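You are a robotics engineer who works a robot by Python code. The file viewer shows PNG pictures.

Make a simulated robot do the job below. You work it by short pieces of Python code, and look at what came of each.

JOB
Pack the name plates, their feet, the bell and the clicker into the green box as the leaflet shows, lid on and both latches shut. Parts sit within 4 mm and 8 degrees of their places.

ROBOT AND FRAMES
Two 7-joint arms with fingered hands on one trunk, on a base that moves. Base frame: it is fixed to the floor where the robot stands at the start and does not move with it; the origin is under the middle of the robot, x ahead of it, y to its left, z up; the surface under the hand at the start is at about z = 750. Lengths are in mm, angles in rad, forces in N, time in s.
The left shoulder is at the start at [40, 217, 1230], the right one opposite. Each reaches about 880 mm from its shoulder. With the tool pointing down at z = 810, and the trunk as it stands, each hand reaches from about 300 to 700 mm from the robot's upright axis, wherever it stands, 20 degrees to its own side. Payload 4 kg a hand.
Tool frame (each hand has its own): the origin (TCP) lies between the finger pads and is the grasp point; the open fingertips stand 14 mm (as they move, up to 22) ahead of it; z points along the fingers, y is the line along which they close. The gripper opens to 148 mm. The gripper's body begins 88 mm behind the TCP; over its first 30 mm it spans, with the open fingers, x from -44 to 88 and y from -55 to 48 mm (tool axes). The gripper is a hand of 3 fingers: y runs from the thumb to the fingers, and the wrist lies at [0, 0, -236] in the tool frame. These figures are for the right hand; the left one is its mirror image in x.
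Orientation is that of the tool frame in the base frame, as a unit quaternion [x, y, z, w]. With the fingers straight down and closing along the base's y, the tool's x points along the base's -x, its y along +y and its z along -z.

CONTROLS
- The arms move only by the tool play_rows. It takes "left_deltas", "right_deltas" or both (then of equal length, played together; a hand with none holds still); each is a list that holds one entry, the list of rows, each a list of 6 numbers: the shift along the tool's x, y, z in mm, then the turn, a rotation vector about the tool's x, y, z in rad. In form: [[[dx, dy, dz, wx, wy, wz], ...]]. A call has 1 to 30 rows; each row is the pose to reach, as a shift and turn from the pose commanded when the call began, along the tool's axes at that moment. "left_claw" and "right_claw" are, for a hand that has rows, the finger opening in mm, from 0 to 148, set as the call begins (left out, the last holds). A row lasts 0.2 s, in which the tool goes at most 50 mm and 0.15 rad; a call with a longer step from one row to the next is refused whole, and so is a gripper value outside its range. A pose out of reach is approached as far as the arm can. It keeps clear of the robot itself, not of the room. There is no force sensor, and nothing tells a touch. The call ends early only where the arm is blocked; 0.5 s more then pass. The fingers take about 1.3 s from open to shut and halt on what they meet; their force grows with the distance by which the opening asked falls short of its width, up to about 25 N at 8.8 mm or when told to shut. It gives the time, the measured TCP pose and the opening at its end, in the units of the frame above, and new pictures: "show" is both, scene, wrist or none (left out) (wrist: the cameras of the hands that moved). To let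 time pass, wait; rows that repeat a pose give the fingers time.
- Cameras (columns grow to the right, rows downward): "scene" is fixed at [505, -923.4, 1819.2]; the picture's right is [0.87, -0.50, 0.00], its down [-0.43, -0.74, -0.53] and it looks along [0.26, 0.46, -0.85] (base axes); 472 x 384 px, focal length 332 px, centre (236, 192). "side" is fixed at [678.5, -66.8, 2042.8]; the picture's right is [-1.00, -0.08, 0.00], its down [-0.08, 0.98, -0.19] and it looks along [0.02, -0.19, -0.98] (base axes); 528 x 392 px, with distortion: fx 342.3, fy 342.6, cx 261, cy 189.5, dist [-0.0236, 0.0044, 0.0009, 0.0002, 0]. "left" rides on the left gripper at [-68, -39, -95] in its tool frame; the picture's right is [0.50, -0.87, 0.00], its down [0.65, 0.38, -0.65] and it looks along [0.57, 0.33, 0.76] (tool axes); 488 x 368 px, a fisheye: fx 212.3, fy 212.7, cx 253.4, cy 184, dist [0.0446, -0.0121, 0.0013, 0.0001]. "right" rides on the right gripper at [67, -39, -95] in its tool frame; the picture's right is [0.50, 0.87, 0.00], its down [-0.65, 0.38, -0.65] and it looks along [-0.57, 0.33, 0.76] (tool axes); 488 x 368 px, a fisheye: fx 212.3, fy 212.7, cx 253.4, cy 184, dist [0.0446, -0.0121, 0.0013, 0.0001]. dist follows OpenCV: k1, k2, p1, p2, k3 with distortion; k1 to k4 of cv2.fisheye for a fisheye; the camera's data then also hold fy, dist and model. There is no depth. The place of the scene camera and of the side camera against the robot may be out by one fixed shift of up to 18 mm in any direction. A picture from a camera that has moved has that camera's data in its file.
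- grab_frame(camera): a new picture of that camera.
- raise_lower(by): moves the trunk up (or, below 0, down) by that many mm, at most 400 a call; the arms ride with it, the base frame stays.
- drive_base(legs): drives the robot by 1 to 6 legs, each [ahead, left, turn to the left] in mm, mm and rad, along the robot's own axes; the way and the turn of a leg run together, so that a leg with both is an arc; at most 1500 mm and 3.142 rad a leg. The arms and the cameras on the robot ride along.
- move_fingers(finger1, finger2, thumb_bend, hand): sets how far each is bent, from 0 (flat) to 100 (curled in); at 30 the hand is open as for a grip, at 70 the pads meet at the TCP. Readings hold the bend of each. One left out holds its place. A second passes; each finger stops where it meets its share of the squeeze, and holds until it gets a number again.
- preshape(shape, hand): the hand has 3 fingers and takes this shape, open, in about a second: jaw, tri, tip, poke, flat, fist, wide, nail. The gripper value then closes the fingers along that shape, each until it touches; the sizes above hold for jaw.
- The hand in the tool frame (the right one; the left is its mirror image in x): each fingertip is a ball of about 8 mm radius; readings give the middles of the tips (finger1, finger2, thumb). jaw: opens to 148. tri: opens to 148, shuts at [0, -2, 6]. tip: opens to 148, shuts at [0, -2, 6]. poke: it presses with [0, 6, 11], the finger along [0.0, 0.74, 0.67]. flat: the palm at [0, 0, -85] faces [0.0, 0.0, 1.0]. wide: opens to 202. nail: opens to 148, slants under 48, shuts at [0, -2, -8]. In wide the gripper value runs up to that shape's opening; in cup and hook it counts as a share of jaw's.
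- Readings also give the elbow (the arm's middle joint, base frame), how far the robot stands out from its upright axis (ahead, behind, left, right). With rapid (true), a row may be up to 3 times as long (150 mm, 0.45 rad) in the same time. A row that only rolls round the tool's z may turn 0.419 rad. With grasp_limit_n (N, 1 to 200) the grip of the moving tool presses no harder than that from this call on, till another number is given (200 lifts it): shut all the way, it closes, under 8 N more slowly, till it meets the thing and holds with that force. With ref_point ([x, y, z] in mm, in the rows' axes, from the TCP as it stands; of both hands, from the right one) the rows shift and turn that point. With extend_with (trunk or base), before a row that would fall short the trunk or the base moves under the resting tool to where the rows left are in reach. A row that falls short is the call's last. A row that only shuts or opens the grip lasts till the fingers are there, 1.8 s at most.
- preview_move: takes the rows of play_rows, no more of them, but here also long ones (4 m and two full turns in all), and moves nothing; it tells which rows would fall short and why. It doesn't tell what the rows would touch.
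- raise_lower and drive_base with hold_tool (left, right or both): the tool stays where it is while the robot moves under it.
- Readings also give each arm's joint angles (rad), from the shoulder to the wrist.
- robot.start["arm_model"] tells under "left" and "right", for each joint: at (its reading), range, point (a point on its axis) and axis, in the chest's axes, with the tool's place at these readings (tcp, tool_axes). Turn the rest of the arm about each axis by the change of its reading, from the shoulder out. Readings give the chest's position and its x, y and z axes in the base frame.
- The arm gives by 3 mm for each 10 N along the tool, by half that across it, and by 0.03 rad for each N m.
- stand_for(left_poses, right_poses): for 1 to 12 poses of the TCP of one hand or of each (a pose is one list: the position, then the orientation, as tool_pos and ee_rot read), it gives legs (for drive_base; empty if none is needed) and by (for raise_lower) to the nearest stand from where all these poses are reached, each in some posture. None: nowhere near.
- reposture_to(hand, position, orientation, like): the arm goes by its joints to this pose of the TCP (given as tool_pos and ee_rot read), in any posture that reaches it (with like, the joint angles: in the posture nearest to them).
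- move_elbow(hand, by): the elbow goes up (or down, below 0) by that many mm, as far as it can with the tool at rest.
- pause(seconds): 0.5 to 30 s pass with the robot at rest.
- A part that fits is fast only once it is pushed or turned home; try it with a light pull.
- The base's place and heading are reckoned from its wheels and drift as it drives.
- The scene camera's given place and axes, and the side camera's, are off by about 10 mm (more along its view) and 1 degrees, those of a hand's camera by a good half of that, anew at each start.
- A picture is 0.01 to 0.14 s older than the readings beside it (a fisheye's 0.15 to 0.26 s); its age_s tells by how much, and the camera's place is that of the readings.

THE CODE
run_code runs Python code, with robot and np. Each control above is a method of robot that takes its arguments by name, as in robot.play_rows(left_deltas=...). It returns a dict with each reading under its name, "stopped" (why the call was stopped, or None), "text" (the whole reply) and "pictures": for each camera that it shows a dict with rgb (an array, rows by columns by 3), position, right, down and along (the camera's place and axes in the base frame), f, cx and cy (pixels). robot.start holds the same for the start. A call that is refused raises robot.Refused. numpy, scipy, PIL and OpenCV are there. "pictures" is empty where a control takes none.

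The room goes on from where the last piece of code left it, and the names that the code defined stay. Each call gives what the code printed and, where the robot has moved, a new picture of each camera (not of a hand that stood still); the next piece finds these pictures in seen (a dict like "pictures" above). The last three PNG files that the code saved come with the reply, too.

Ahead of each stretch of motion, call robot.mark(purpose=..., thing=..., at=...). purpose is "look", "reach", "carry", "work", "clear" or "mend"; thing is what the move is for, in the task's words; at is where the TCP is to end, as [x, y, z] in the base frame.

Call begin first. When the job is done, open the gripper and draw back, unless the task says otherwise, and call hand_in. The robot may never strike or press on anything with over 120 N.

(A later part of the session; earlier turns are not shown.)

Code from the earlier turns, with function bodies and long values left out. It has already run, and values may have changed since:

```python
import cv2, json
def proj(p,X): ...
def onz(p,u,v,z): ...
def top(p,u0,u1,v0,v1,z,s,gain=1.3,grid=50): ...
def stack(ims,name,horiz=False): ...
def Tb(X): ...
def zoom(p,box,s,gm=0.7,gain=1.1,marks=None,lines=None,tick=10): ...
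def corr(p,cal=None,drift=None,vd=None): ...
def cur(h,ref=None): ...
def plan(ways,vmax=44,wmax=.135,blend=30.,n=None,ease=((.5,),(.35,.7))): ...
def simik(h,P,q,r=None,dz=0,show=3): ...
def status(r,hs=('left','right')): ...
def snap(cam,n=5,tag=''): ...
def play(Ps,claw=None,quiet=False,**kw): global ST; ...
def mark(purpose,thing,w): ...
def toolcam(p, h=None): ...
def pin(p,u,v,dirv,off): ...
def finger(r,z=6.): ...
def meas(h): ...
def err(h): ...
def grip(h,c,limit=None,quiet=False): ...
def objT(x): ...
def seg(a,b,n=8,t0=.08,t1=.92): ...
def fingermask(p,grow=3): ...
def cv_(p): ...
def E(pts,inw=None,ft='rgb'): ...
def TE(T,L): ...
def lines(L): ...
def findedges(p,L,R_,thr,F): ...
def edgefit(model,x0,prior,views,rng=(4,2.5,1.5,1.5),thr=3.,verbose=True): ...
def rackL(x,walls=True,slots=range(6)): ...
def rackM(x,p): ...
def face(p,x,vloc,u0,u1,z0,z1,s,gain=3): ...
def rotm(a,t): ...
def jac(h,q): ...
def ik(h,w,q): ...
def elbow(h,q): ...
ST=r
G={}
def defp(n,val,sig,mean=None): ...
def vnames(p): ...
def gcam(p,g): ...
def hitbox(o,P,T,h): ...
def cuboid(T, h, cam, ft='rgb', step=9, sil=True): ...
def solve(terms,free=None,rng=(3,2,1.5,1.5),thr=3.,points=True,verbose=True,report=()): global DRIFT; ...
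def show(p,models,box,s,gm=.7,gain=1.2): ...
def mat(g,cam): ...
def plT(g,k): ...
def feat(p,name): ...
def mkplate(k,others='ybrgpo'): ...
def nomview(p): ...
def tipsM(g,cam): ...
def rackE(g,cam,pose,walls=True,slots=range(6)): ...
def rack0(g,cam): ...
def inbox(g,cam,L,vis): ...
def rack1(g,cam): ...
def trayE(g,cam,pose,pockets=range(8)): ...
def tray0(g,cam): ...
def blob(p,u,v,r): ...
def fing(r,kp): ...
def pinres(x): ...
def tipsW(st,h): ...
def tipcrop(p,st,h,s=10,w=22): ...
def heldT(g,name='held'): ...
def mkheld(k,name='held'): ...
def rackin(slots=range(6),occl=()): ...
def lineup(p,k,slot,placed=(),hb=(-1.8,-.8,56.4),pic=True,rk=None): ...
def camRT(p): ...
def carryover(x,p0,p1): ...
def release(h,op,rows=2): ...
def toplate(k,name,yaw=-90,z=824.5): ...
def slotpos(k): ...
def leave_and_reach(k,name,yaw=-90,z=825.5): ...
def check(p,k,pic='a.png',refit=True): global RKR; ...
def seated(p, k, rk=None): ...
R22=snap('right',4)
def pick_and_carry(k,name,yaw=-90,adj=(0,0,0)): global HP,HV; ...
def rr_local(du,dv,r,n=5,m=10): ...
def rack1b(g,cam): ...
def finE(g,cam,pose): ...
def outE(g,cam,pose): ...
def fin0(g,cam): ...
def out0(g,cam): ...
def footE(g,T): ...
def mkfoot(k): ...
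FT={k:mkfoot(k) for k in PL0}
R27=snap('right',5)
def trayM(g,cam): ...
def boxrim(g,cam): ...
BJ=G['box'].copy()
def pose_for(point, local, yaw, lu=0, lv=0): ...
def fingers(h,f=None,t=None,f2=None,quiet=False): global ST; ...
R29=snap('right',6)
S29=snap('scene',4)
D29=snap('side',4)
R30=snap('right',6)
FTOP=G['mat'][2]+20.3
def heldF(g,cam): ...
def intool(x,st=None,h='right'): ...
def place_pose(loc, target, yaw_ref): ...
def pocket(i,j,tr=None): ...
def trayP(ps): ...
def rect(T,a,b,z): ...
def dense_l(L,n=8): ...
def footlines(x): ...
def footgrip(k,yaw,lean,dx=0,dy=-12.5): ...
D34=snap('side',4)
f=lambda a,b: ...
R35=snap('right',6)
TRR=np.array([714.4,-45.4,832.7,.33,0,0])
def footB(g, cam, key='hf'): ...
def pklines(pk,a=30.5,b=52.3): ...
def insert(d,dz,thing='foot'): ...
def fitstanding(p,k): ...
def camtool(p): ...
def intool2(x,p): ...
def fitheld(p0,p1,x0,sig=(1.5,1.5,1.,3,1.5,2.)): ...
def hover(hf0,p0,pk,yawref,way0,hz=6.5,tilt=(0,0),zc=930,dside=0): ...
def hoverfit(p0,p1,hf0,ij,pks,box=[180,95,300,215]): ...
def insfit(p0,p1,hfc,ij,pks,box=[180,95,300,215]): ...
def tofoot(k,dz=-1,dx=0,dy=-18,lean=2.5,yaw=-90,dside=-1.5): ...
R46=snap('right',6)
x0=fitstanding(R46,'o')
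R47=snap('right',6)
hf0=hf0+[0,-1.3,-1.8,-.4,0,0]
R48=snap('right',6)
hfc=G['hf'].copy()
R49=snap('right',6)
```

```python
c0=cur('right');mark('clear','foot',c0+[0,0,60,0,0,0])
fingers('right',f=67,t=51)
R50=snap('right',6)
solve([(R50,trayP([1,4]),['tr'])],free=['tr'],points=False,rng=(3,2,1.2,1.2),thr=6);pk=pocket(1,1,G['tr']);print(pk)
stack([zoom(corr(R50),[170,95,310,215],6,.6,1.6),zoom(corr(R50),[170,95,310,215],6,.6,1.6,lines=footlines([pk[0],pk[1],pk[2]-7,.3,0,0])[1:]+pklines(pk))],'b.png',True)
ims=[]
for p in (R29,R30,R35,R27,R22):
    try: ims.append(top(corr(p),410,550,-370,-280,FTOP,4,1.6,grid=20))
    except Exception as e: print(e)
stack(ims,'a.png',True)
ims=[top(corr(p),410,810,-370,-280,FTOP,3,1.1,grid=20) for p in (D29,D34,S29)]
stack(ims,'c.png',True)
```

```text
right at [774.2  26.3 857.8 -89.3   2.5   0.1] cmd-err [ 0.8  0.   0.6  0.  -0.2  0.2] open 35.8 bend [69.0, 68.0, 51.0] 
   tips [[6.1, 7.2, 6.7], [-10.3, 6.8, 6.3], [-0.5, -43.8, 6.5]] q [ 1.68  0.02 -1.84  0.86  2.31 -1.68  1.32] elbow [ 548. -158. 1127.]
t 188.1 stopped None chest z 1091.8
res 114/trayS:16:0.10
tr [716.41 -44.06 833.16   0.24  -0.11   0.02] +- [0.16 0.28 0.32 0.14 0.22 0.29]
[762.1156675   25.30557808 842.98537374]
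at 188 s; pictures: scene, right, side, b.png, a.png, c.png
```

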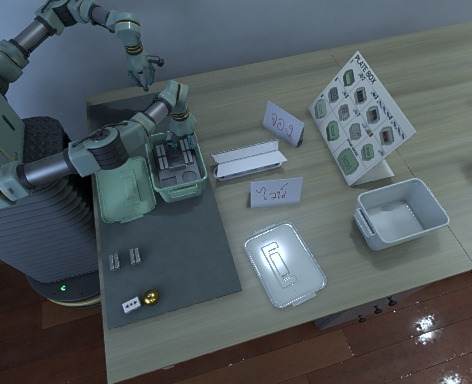

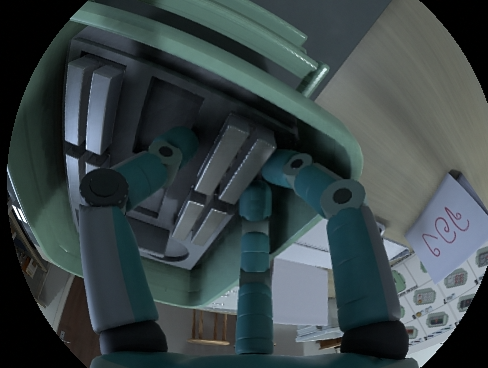

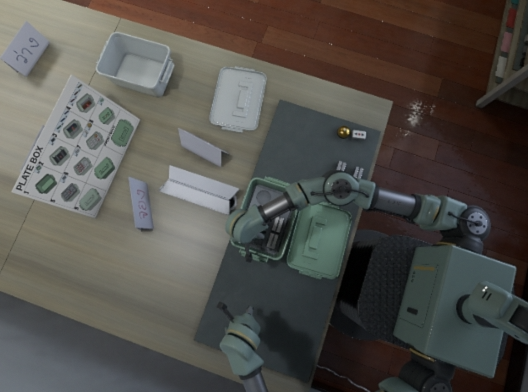

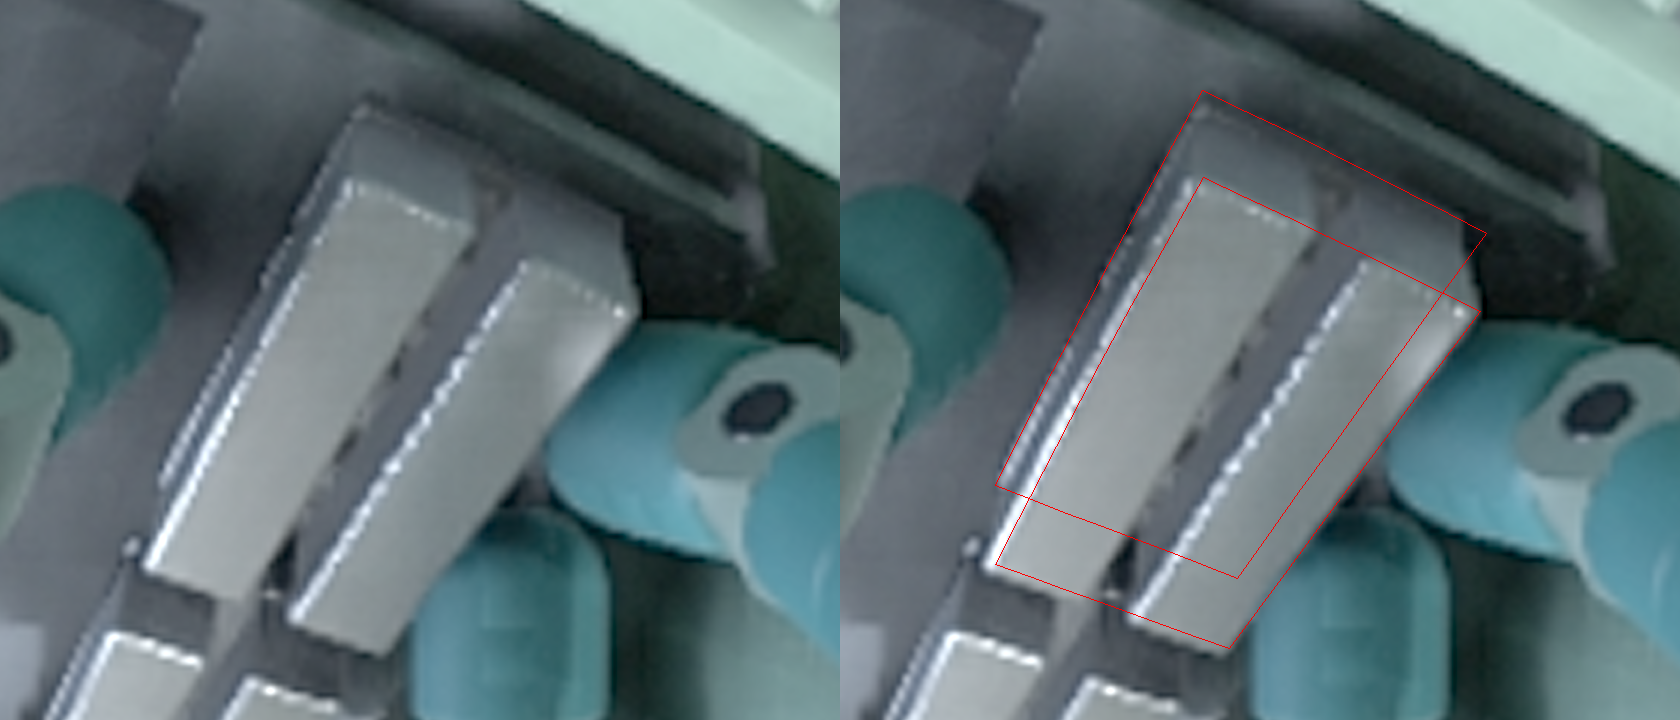

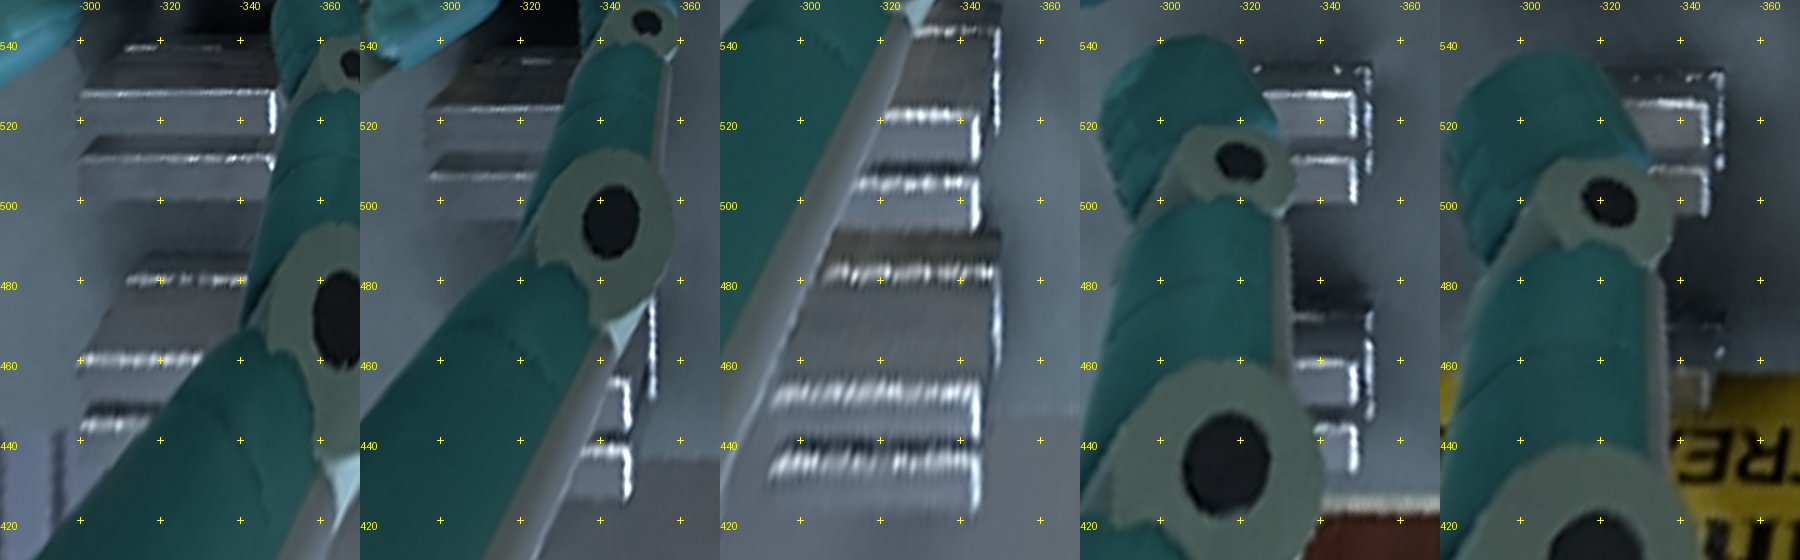

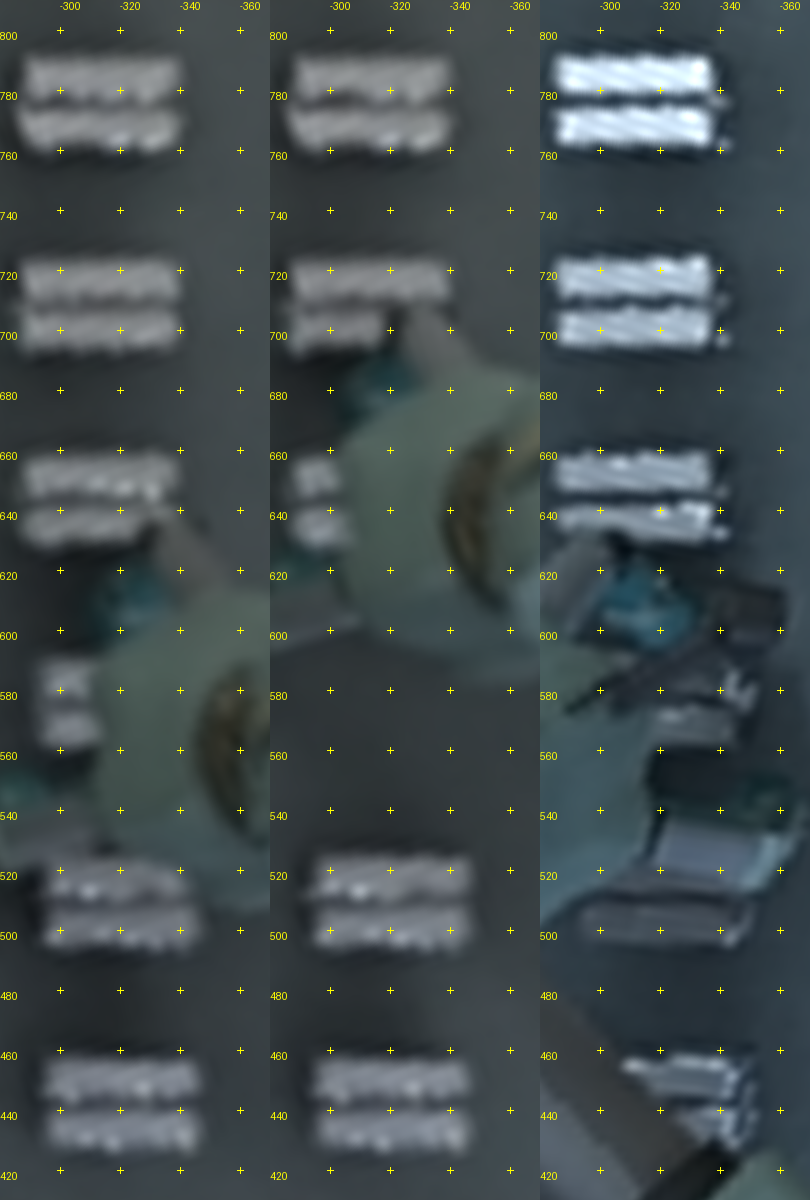

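```python
G['ft_b']=np.array([511.3,-322,.2]);G['ft_y']=np.array([444.3,-322,0.])
w=footgrip('b',-90,-3,dx=-4,dy=-18)
P=plan({'right':[cur('right')+[0,0,60,0,0,0],[560,-245,918,*w[3:]],[w[0],w[1],845,*w[3:]],w]})['right'];simik('right',P,ST['right_joint angles'],show=3)
tofoot('b',dz=-.3,dx=-4,dy=-18,lean=-3)
R51=snap('right',6)
x0=fitstanding(R51,'b');print(intool2(x0,R51)[0])
stack([zoom(corr(R51),[150,75,330,235],5,.6,1.3),zoom(corr(R51),[150,75,330,235],5,.6,1.3,lines=footlines(x0))],'a.png',True)
D51=snap('side',4);stack([top(corr(p),600,830,-200,110,856,3,1.2,grid=50) for p in (D34,D51)],'b.png',True)
```

```text
0 [773.  26. 878. -89.   3.  -0.] [ 1.7   0.01 -1.83  0.83  2.34 -1.73  1.31] elbow [ 546. -150. 1134.] err 0.0
3 [714. -49. 917. -89.   1.  -0.] [ 1.84  0.31 -1.85  1.34  2.38 -1.72  1.49] elbow [ 529. -260. 1180.] err 0.0
6 [ 638. -146.  918.  -90.   -1.   -0.] [ 1.92  0.63 -1.89  1.75  2.36 -1.71  1.55] elbow [ 478. -369. 1190.] err 0.0
9 [ 563. -244.  913.  -90.   -3.   -0.] [ 1.99  0.96 -1.95  2.01  2.36 -1.77  1.53] elbow [ 398. -458. 1178.] err 0.0
12 [ 530. -317.  824.  -90.   -3.    0.] [ 1.79  1.19 -1.97  2.07  2.1  -1.67  1.35] elbow [ 342. -503. 1119.] err 0.0
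14 [ 530. -318.  781.  -90.   -3.    0.] [ 1.68  1.17 -1.98  2.04  1.97 -1.56  1.31] elbow [ 348. -501. 1100.] err 0.0
[ 529.6 -317.9  780.7  -89.8   -3.     0. ]
right at [ 527.1 -317.3  780.3  -89.8   -3.1    0.1] cmd-err [-2.4  0.6 -0.4 -0.  -0.1  0.1] open 36.3 bend [67.0, 67.0, 51.0] 
   tips [[12.4, 6.9, 6.1], [-10.8, 5.9, 5.7], [0.2, -43.3, 6.4]] q [ 1.67  1.18 -1.96  2.07  1.96 -1.58  1.34] elbow [ 348. -509. 1095.]
t 192.5 stopped None chest z 1091.9
res 115/heldF:46:0.12
hf [ 511.19 -321.56  762.23    0.24   -0.09    0.  ] +- [0.12 0.3  0.32 0.15 0.24 0.27]
[ -4.9557163  -15.66510379  16.62941665]
at 193 s; pictures: scene, right, side, a.png, b.png
```

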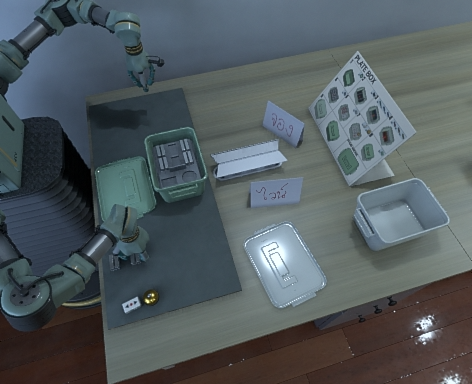

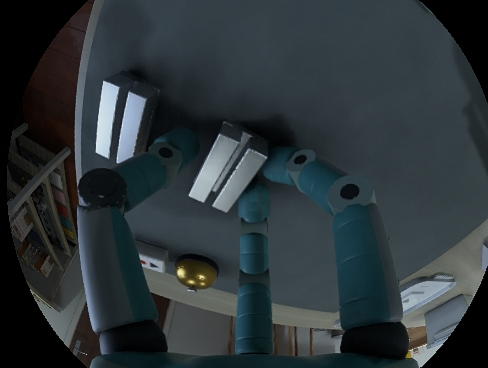

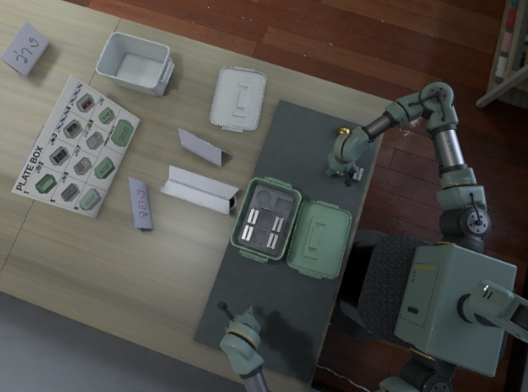

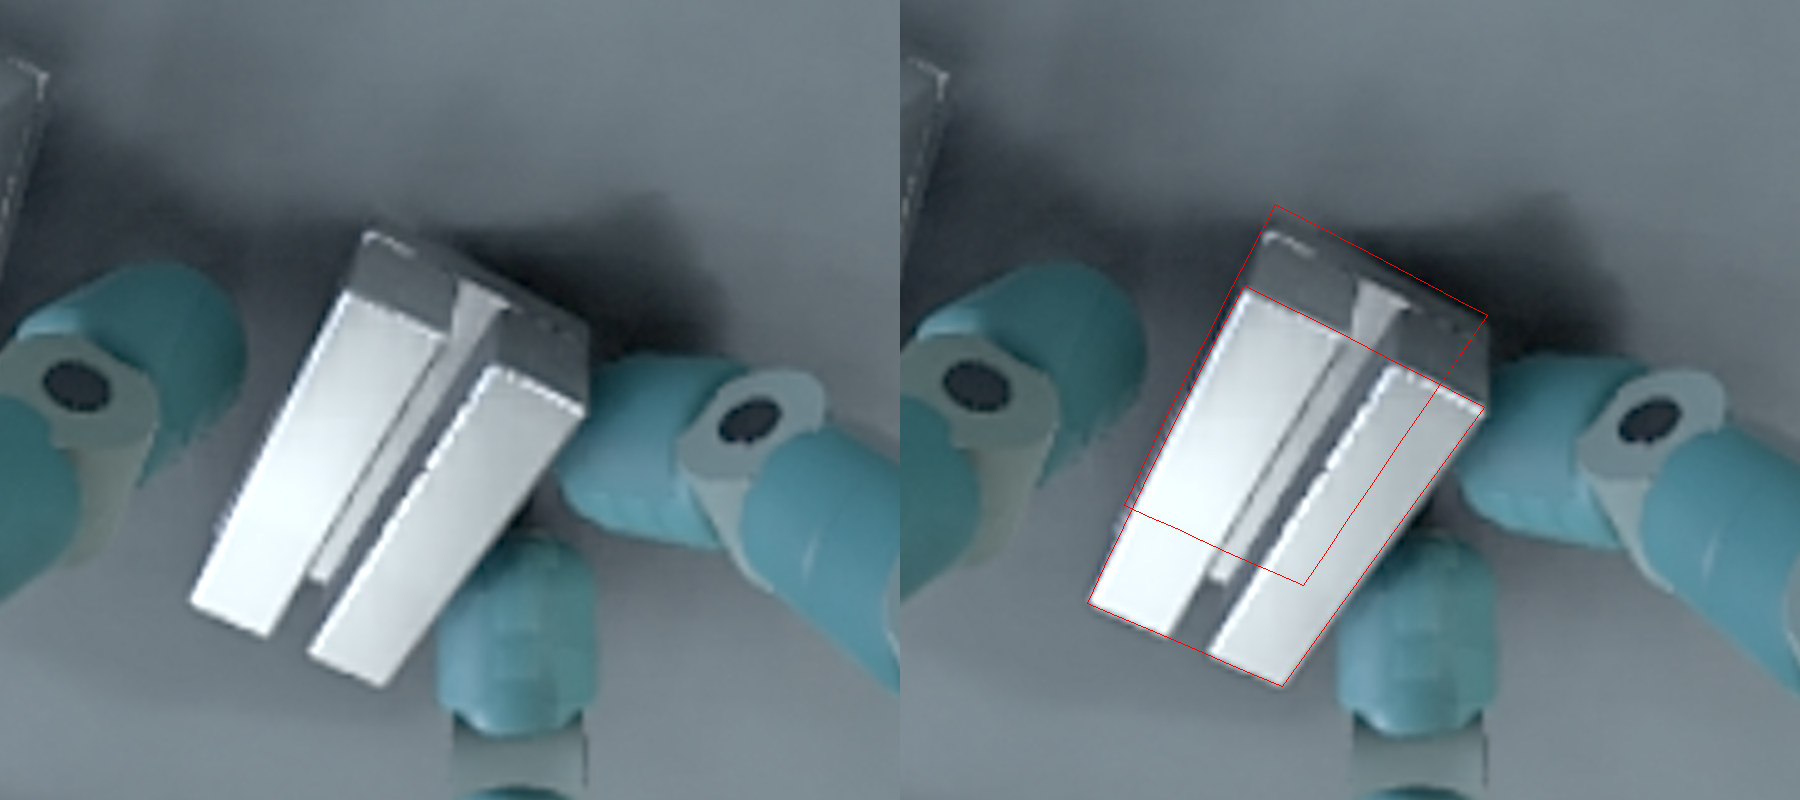

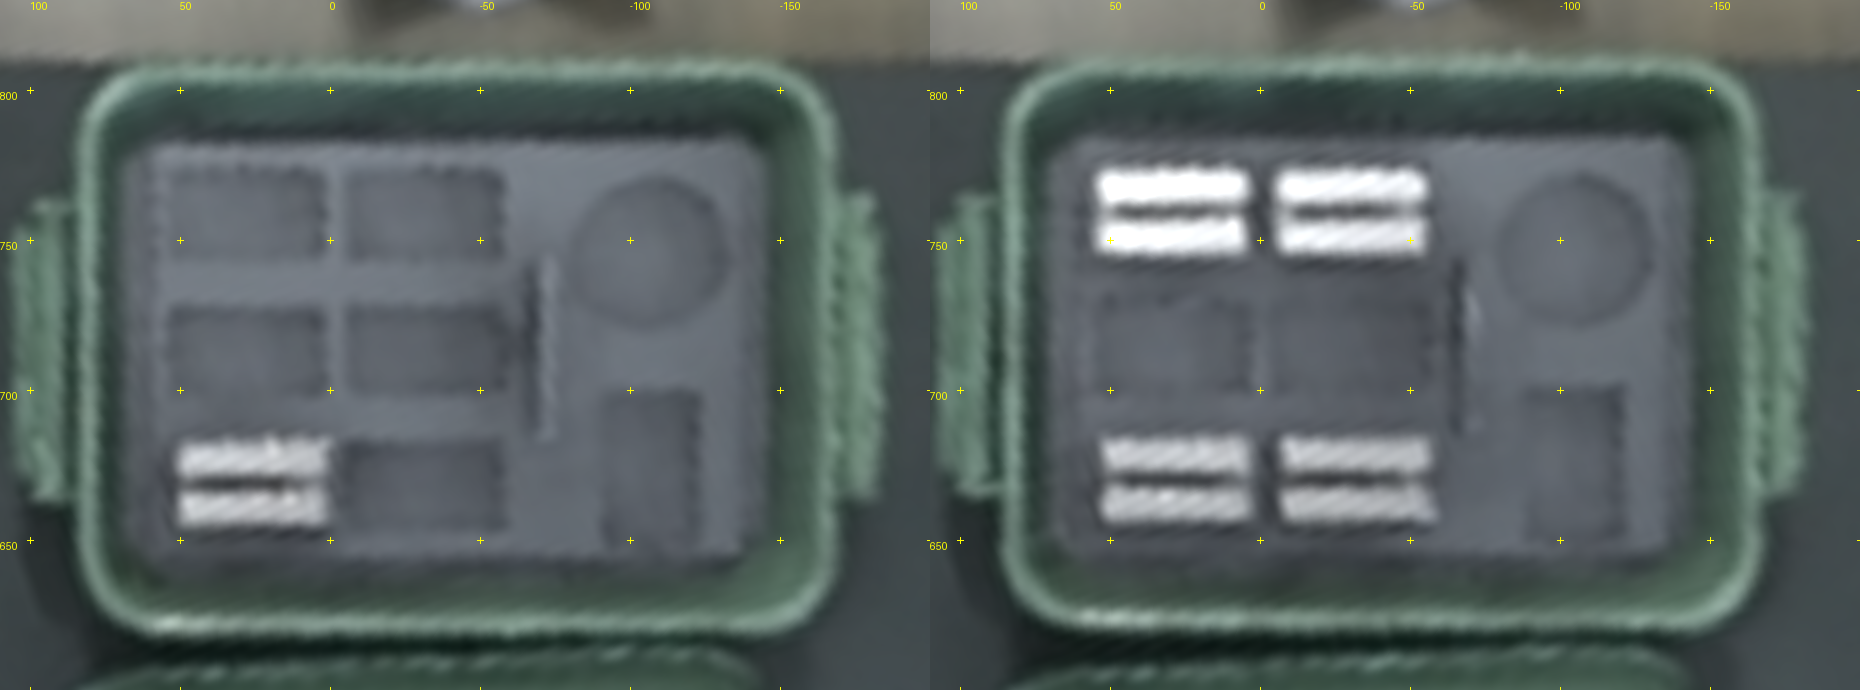

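```python
def regshift(p0,p1,u0,u1,v0,v1,z,mask=None):
    a,b=[np.array(top(corr(p),u0,u1,v0,v1,z,2,1.2,grid=0).convert('L'),np.float32) for p in (p0,p1)]
    M=np.eye(2,3,dtype=np.float32);cc,M=cv2.findTransformECC(a,b,M,cv2.MOTION_EUCLIDEAN,(3,100,1e-6),mask,3)
    c=np.array([a.shape[1]/2,a.shape[0]/2]);d=M[:,:2]@c+M[:,2]-c
    return round(cc,3),np.array([-d[1]/2,-d[0]/2,-np.degrees(np.arctan2(M[1,0],M[0,0]))]).round(2)
m=np.zeros((400,620),np.uint8);m[:]=1;m[50:360,80:360]=0;m[:30]=0;m[392:]=0
print(regshift(D34,D51,615,815,-198,112,870,m))
c0=cur('right');play({'right':np.array([c0+[0,0,2.5,0,0,0]])},quiet=True)
fingers('right',f=69,t=57)
R52=snap('right',6)
x1=x0.copy();xx=carryover(x0,R51,R52)
defp('hf',[xx[0]+1.5,xx[1],xx[2]-2.5,x0[3],0,0],(2,2,1.2,3,1.5,2.));solve([(R52,heldF,['hf'])],free=['hf'],points=False,rng=(3,2,1.5,1.2,1.2),thr=4);hf0=G['hf'].copy()
print(intool2(hf0,R52)[0])
stack([zoom(corr(R52),[180,100,300,220],7,.6,1.3),zoom(corr(R52),[180,100,300,220],7,.6,1.3,lines=footlines(G['hf']))],'a.png',True)
```

```text
(0.967, array([ 1.35,  1.81, -0.23]))
right at [ 527.6 -316.5  782.1  -89.8   -3.1    0.1] cmd-err [-1.9  1.5 -1.1 -0.  -0.1  0.1] open 25.3 bend [70.0, 69.0, 56.0] 
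   tips [[7.6, 5.4, 4.7], [-8.4, 5.5, 6.2], [-0.1, -33.9, 6.1]] q [ 1.68  1.18 -1.96  2.07  1.97 -1.58  1.35] elbow [ 346. -506. 1100.]
t 194.5 stopped None chest z 1091.9
res 117/heldF:39:0.16
hf [ 514.23 -323.29  763.5    -0.04    0.43   -0.43] +- [0.28 0.51 0.52 0.18 0.44 0.7 ]
[ -5.6295241  -13.58263376  19.14137961]
at 194 s; pictures: scene, right, side, a.png
```

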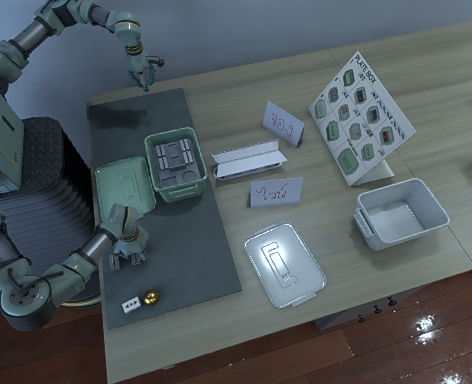

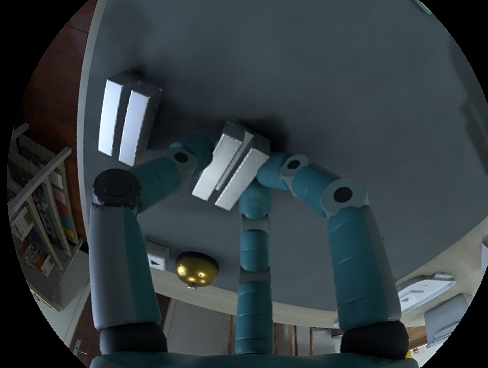

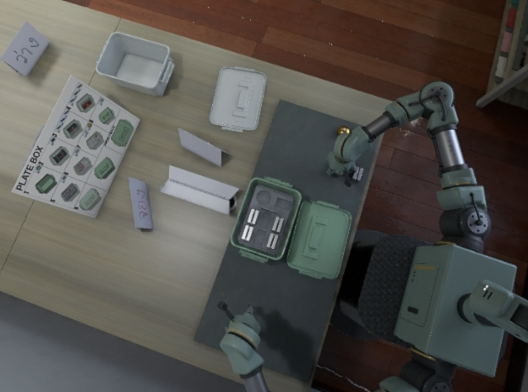

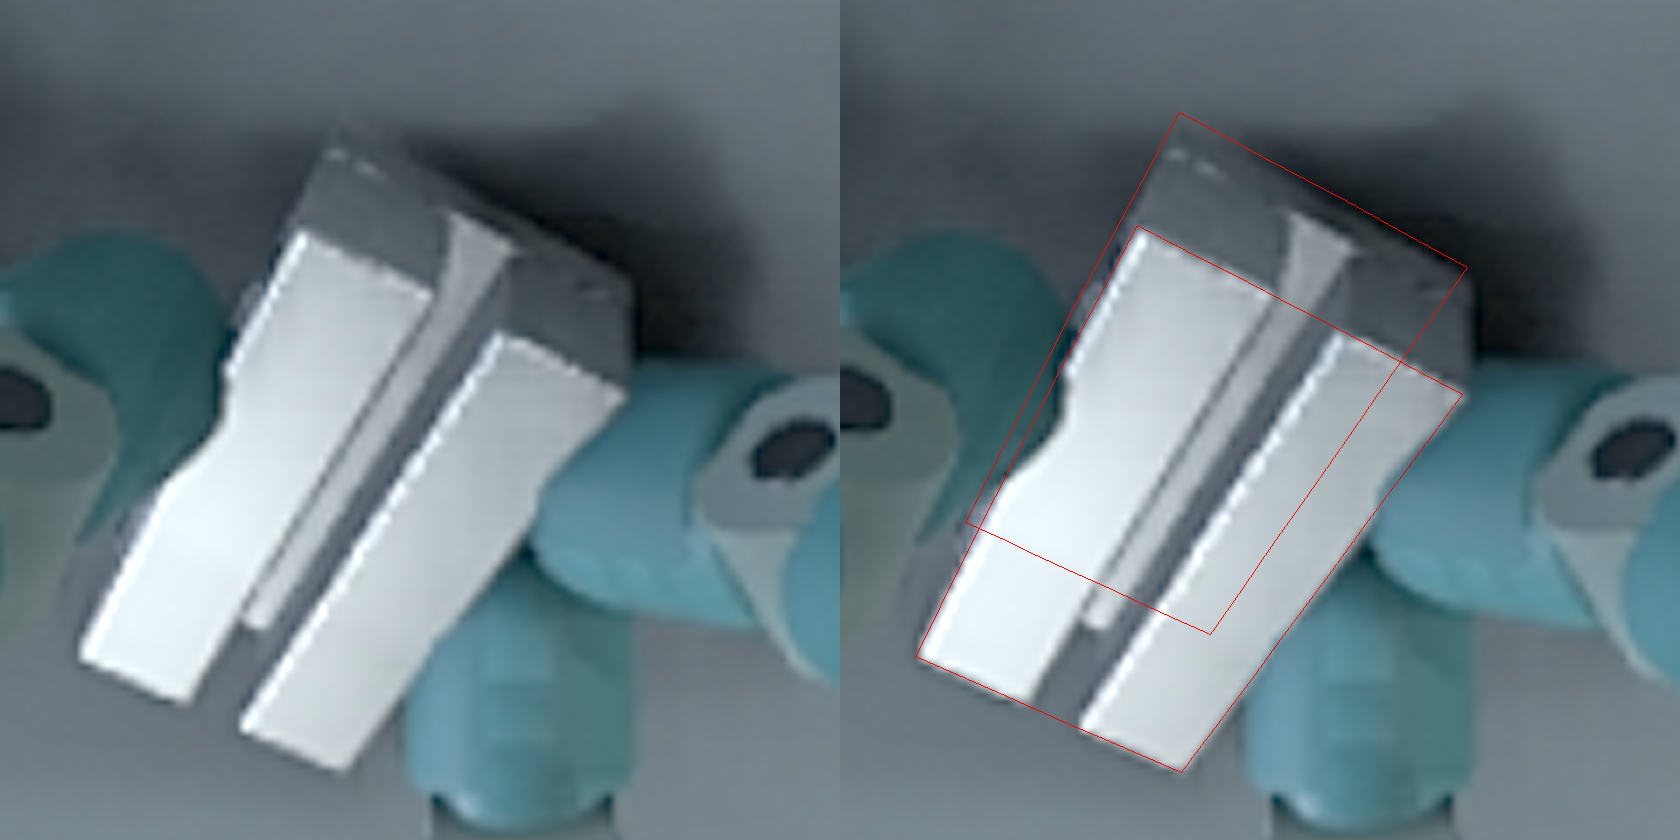

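```python
TRR=TRR+[1.35,1.8,0,-.15,0,0];BJ=np.array(BJ)+[1.35,1.8,0,-.15]
defp('ft_y',G['ft_y'],[4,4,3]);solve([(R51,FT['y'],['ft_y'])],free=['ft_y'],points=False,rng=(3,2,1.2,1.2),thr=4)
hf0=hf0+[0,-.9,-1.4,0,0,0]
hover(hf0,R52,pocket(0,0,TRR),-90,(580,-255),hz=5,tilt=(0,0),dside=0)
R53=snap('right',6)
pk=hoverfit(R52,R53,hf0,(0,0),[4],box=[180,100,300,220])
```

```text
res 115/fty:42:0.12
ft_y [ 443.92 -322.77    0.24] +- [0.05 0.06 0.2 ]
target [730.4 -27.9 867.3 -89.4  -3.5  -0.4]
right at [729.6 -27.4 867.6 -89.3  -3.6  -0.3] cmd-err [-0.8  0.5  0.3  0.1 -0.   0.1] open 24.9 bend [70.0, 69.0, 56.0] 
   tips [[6.7, 4.9, 5.5], [-8.6, 5.5, 5.0], [-0.1, -33.9, 6.1]] q [ 1.74  0.19 -1.87  1.13  2.42 -1.73  1.4 ] elbow [ 543. -224. 1143.]
t 198.3 stopped None chest z 1090.7
carried [715.7 -33.7 847.1   0.6   0.2   0.2]
res 118/trayS:18:0.08
tr [716.41 -44.48 829.72   0.43  -0.     0.01] +- [0.37 0.08 0.41 0.29 0.3  0.3 ]
res 118/footB:51:0.18
hf [715.56 -34.3  847.93   0.04  -0.67  -0.26] +- [0.24 0.2  0.25 0.2  0.27 0.65]
pocket [716.34 -35.53 839.69] foot-pocket [-0.78  1.23  8.24] yaw -0.39
at 198 s; pictures: scene, right, side, a.png, b.png
```

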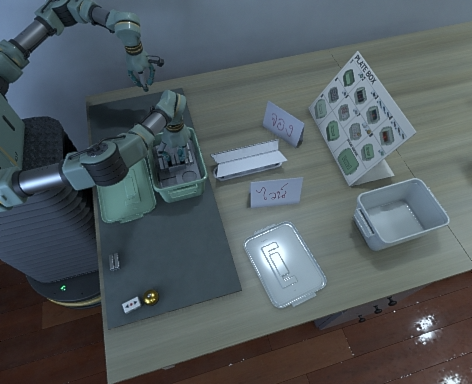

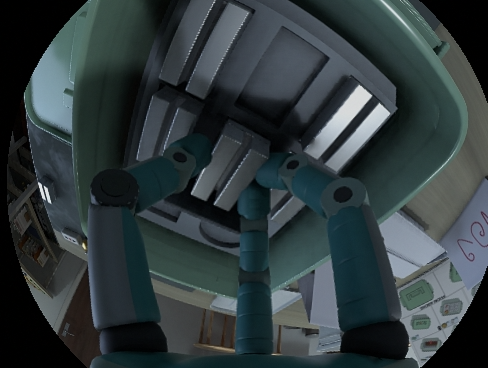

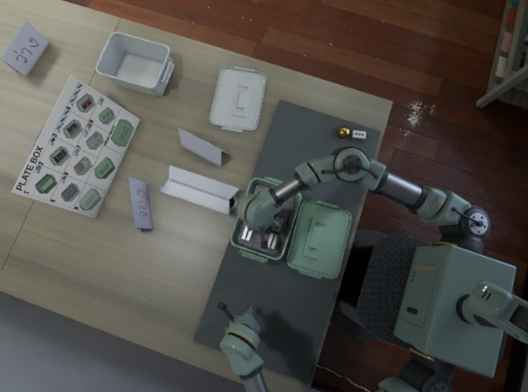

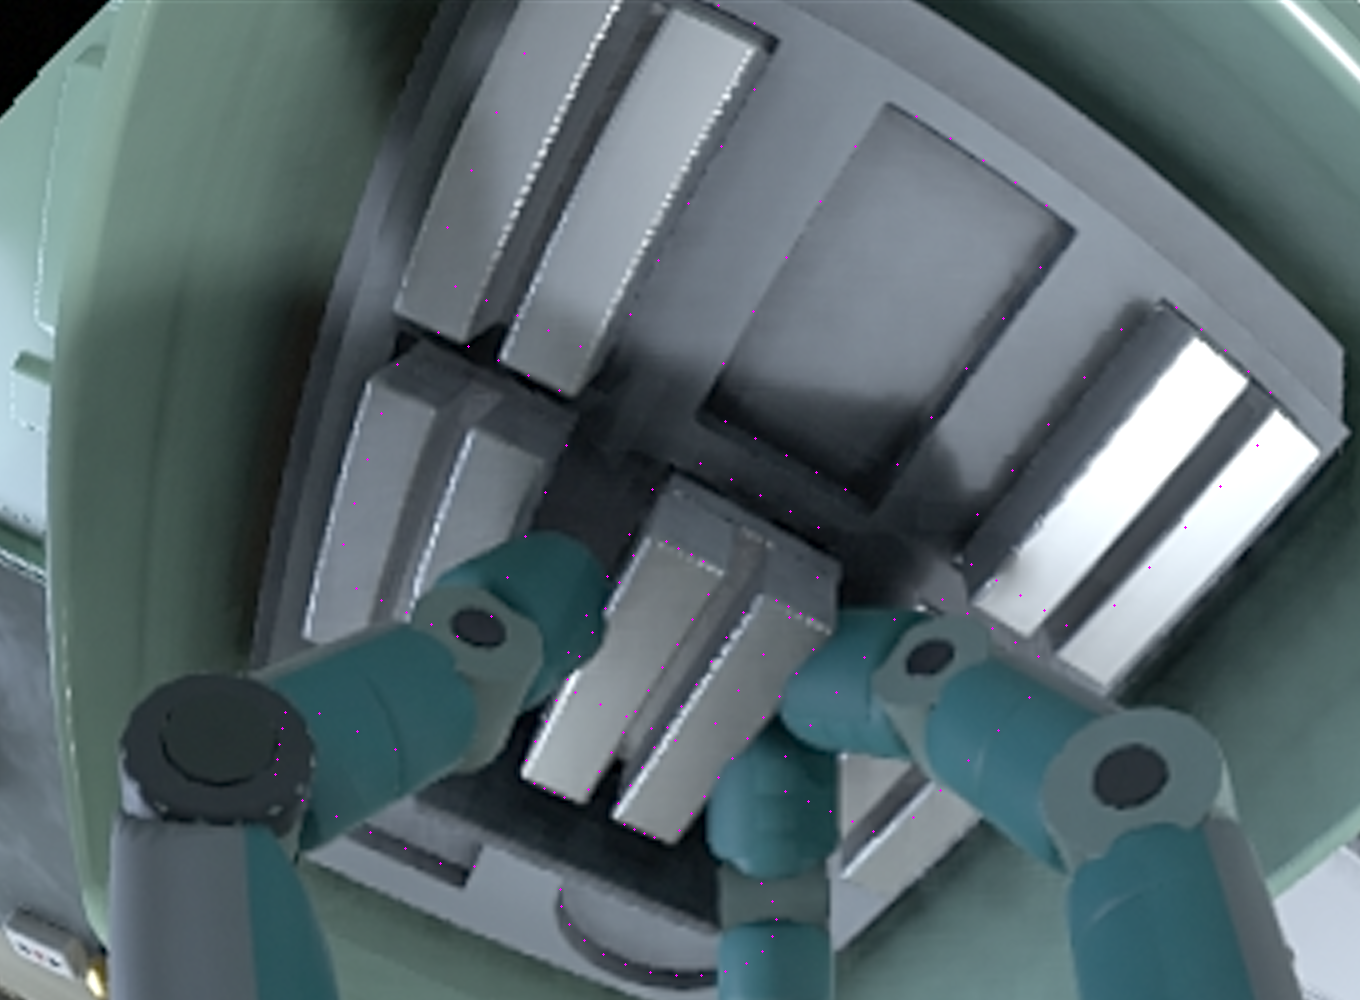

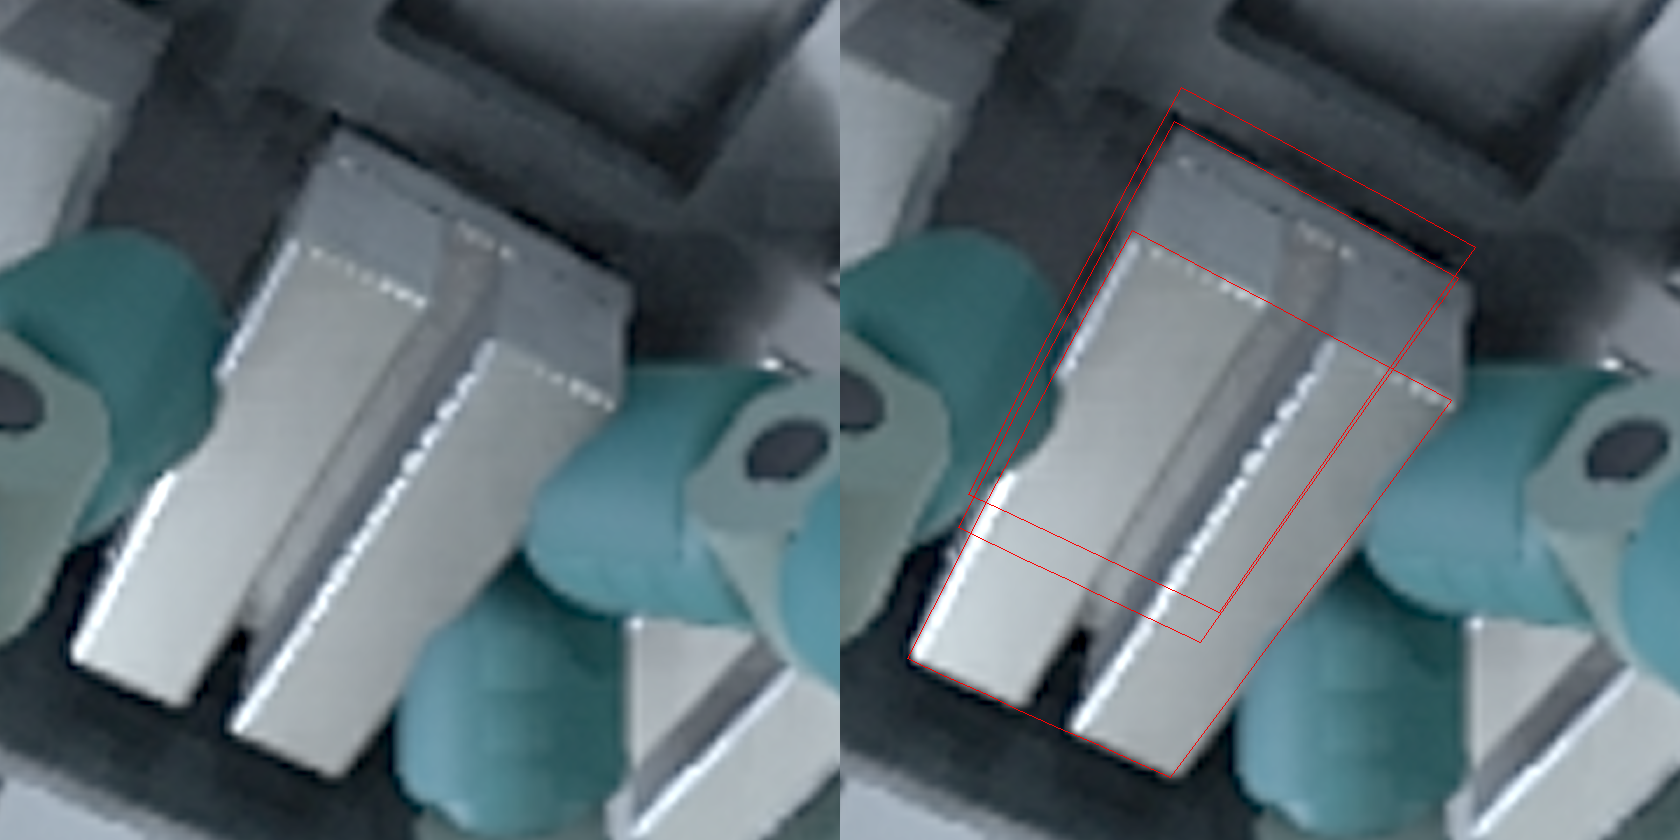

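```python
from scipy.optimize import least_squares
def pcorner(i,j,su,sv):
    d=G['tdim'];return np.array([i*d[2]+su*d[0]/2,d[3+j]+sv*d[1]/2,d[10]])
def ptfit(p,obs,x0,sig):
    c=corr(p);L=np.array([o[0] for o in obs]);q=np.array([o[1] for o in obs]);x0=np.array(x0,float)
    r=least_squares(lambda x:np.r_[((proj(c,objT(x)(L))-q)/.4).ravel(),(x-x0)/sig],x0);print('px res',(r.fun[:-6]*.4).round(1));return r.x
A=lambda a,b:(60+a/4,b/4);B=lambda a,b:(180+a/7,100+b/7)
tr=ptfit(R53,[(pcorner(0,1,-1,1),A(890,102)),(pcorner(0,1,1,1),A(1077,232)),(pcorner(0,1,-1,-1),B(376,30)),(pcorner(0,1,1,-1),B(686,203)),(pcorner(0,0,-1,1),B(333,115)),(pcorner(-1,1,1,1),A(779,39)),(pcorner(1,1,-1,1),A(1162,298))],TRR,np.array([3,3,3,1,.2,.2]))
print(tr.round(2));defp('tr',tr,[1,1,1,.5,.2,.2])
solve([(R53,trayP([4]),['tr'])],free=['tr'],points=False,rng=(1.5,1.2,1.2),thr=2.5)
for t in (tr,G['tr']): pk=pocket(0,0,t);print(pk.round(2),(G['hf'][:3]-pk).round(2))
c=corr(R53)
for z in (847,848,849): print(z,[Tb(onz(c,*B(a,b),z))[:2].round(1).tolist() for a,b in[(337,126),(632,286)]])
stack([zoom(c,[205,100,295,165],10,.5,2),zoom(c,[205,100,295,165],10,.5,2,lines=footlines(G['hf'])[:1]+pklines(pk)+pklines(pocket(0,1,G['tr'])))],'b.png',True)
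```

```text
px res [-0.6 -0.3  0.4 -0.3 -0.1  0.6 -0.4  0.4  0.1 -0.7  0.7  0.5  0.  -0.2]
[716.74 -44.99 833.76   0.57   0.03   0.05]
res 118/trayS:20:0.13
tr [716.35 -44.8  834.28   0.51   0.08   0.06] +- [0.28 0.08 0.33 0.22 0.19 0.2 ]
[716.66 -36.05 843.73] [-1.1   1.75  4.19]
[716.28 -35.87 844.26] [-0.72  1.57  3.67]
847 [[701.9, -9.8], [731.2, -9.6]]
848 [[701.9, -9.4], [730.9, -9.2]]
849 [[701.9, -8.9], [730.6, -8.7]]
at 198 s; pictures: b.png
```

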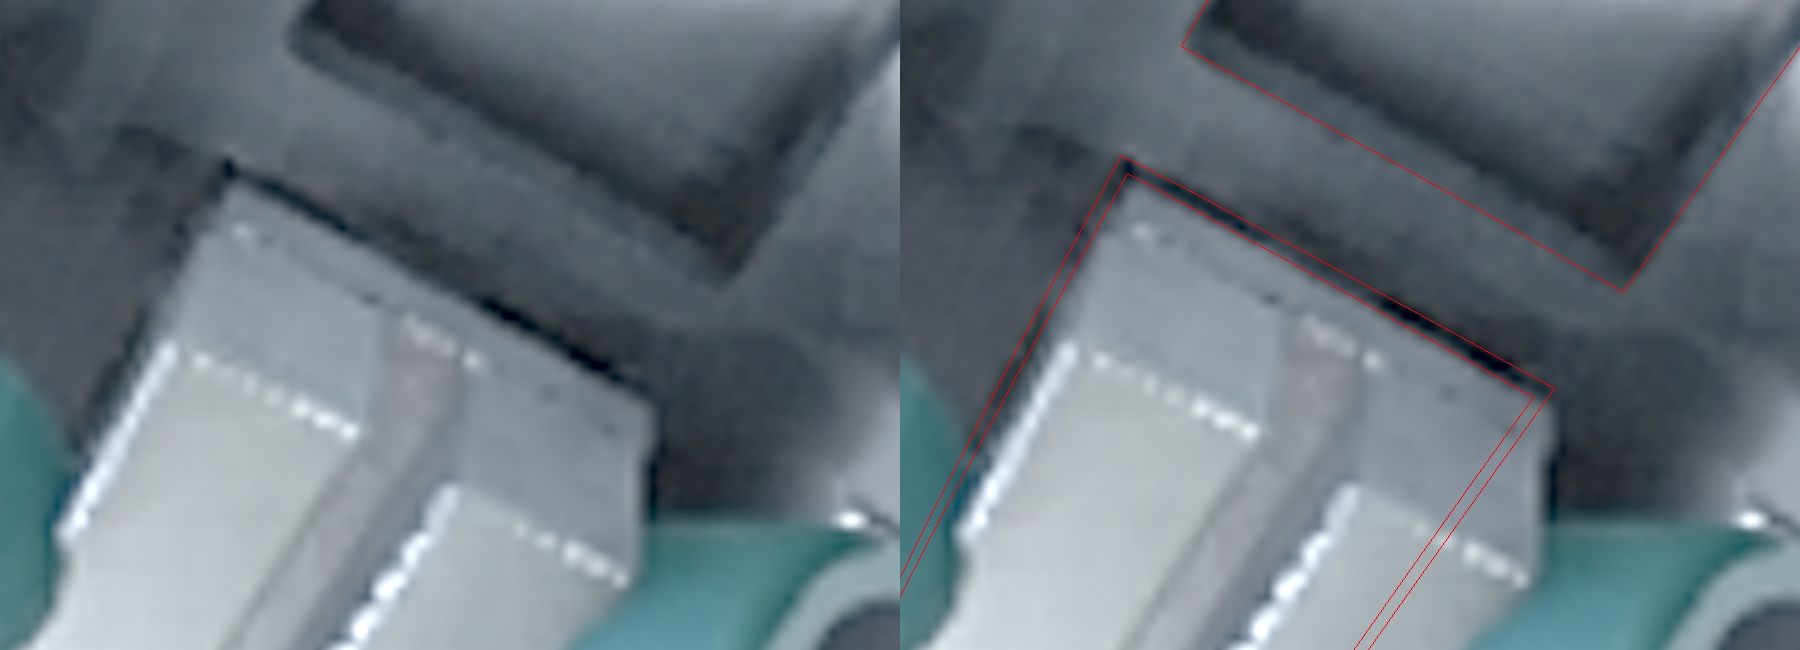

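```python
hfc=G['hf'].copy();hfc[0]=716.4;hfc[1]=-34.45
G['tr']=(tr+G['tr'])/2
insert([-.1,-.65,.4],7.6)
R54=snap('right',6)
x=carryover(hfc,R53,R54);print(x)
c=corr(R54);pk=pocket(0,0,G['tr'])
stack([zoom(c,[205,100,295,165],10,.5,2),zoom(c,[205,100,295,165],10,.5,2,lines=footlines(x)[:1]+pklines(pk)+pklines(pocket(0,1,G['tr'])))],'b.png',True)
show(R54,[trayM],[60,0,400,250],4).save('a.png')
```

```text
right at [730.5 -28.4 859.7 -89.2  -3.6  -0.3] cmd-err [ 0.2  0.1  0.  -0.2 -0.   0.1] open 24.9 bend [70.0, 69.0, 56.0] 
   tips [[6.7, 4.9, 5.5], [-8.6, 5.5, 5.0], [-0.1, -33.9, 6.1]] q [ 1.73  0.19 -1.88  1.13  2.4  -1.72  1.39] elbow [ 543. -222. 1140.]
t 199.5 stopped None chest z 1090.7
[717.31288814 -35.19147361 841.28911759  -0.03088132  -0.61277827  -0.34880203]
at 199 s; pictures: scene, right, side, b.png, a.png
```

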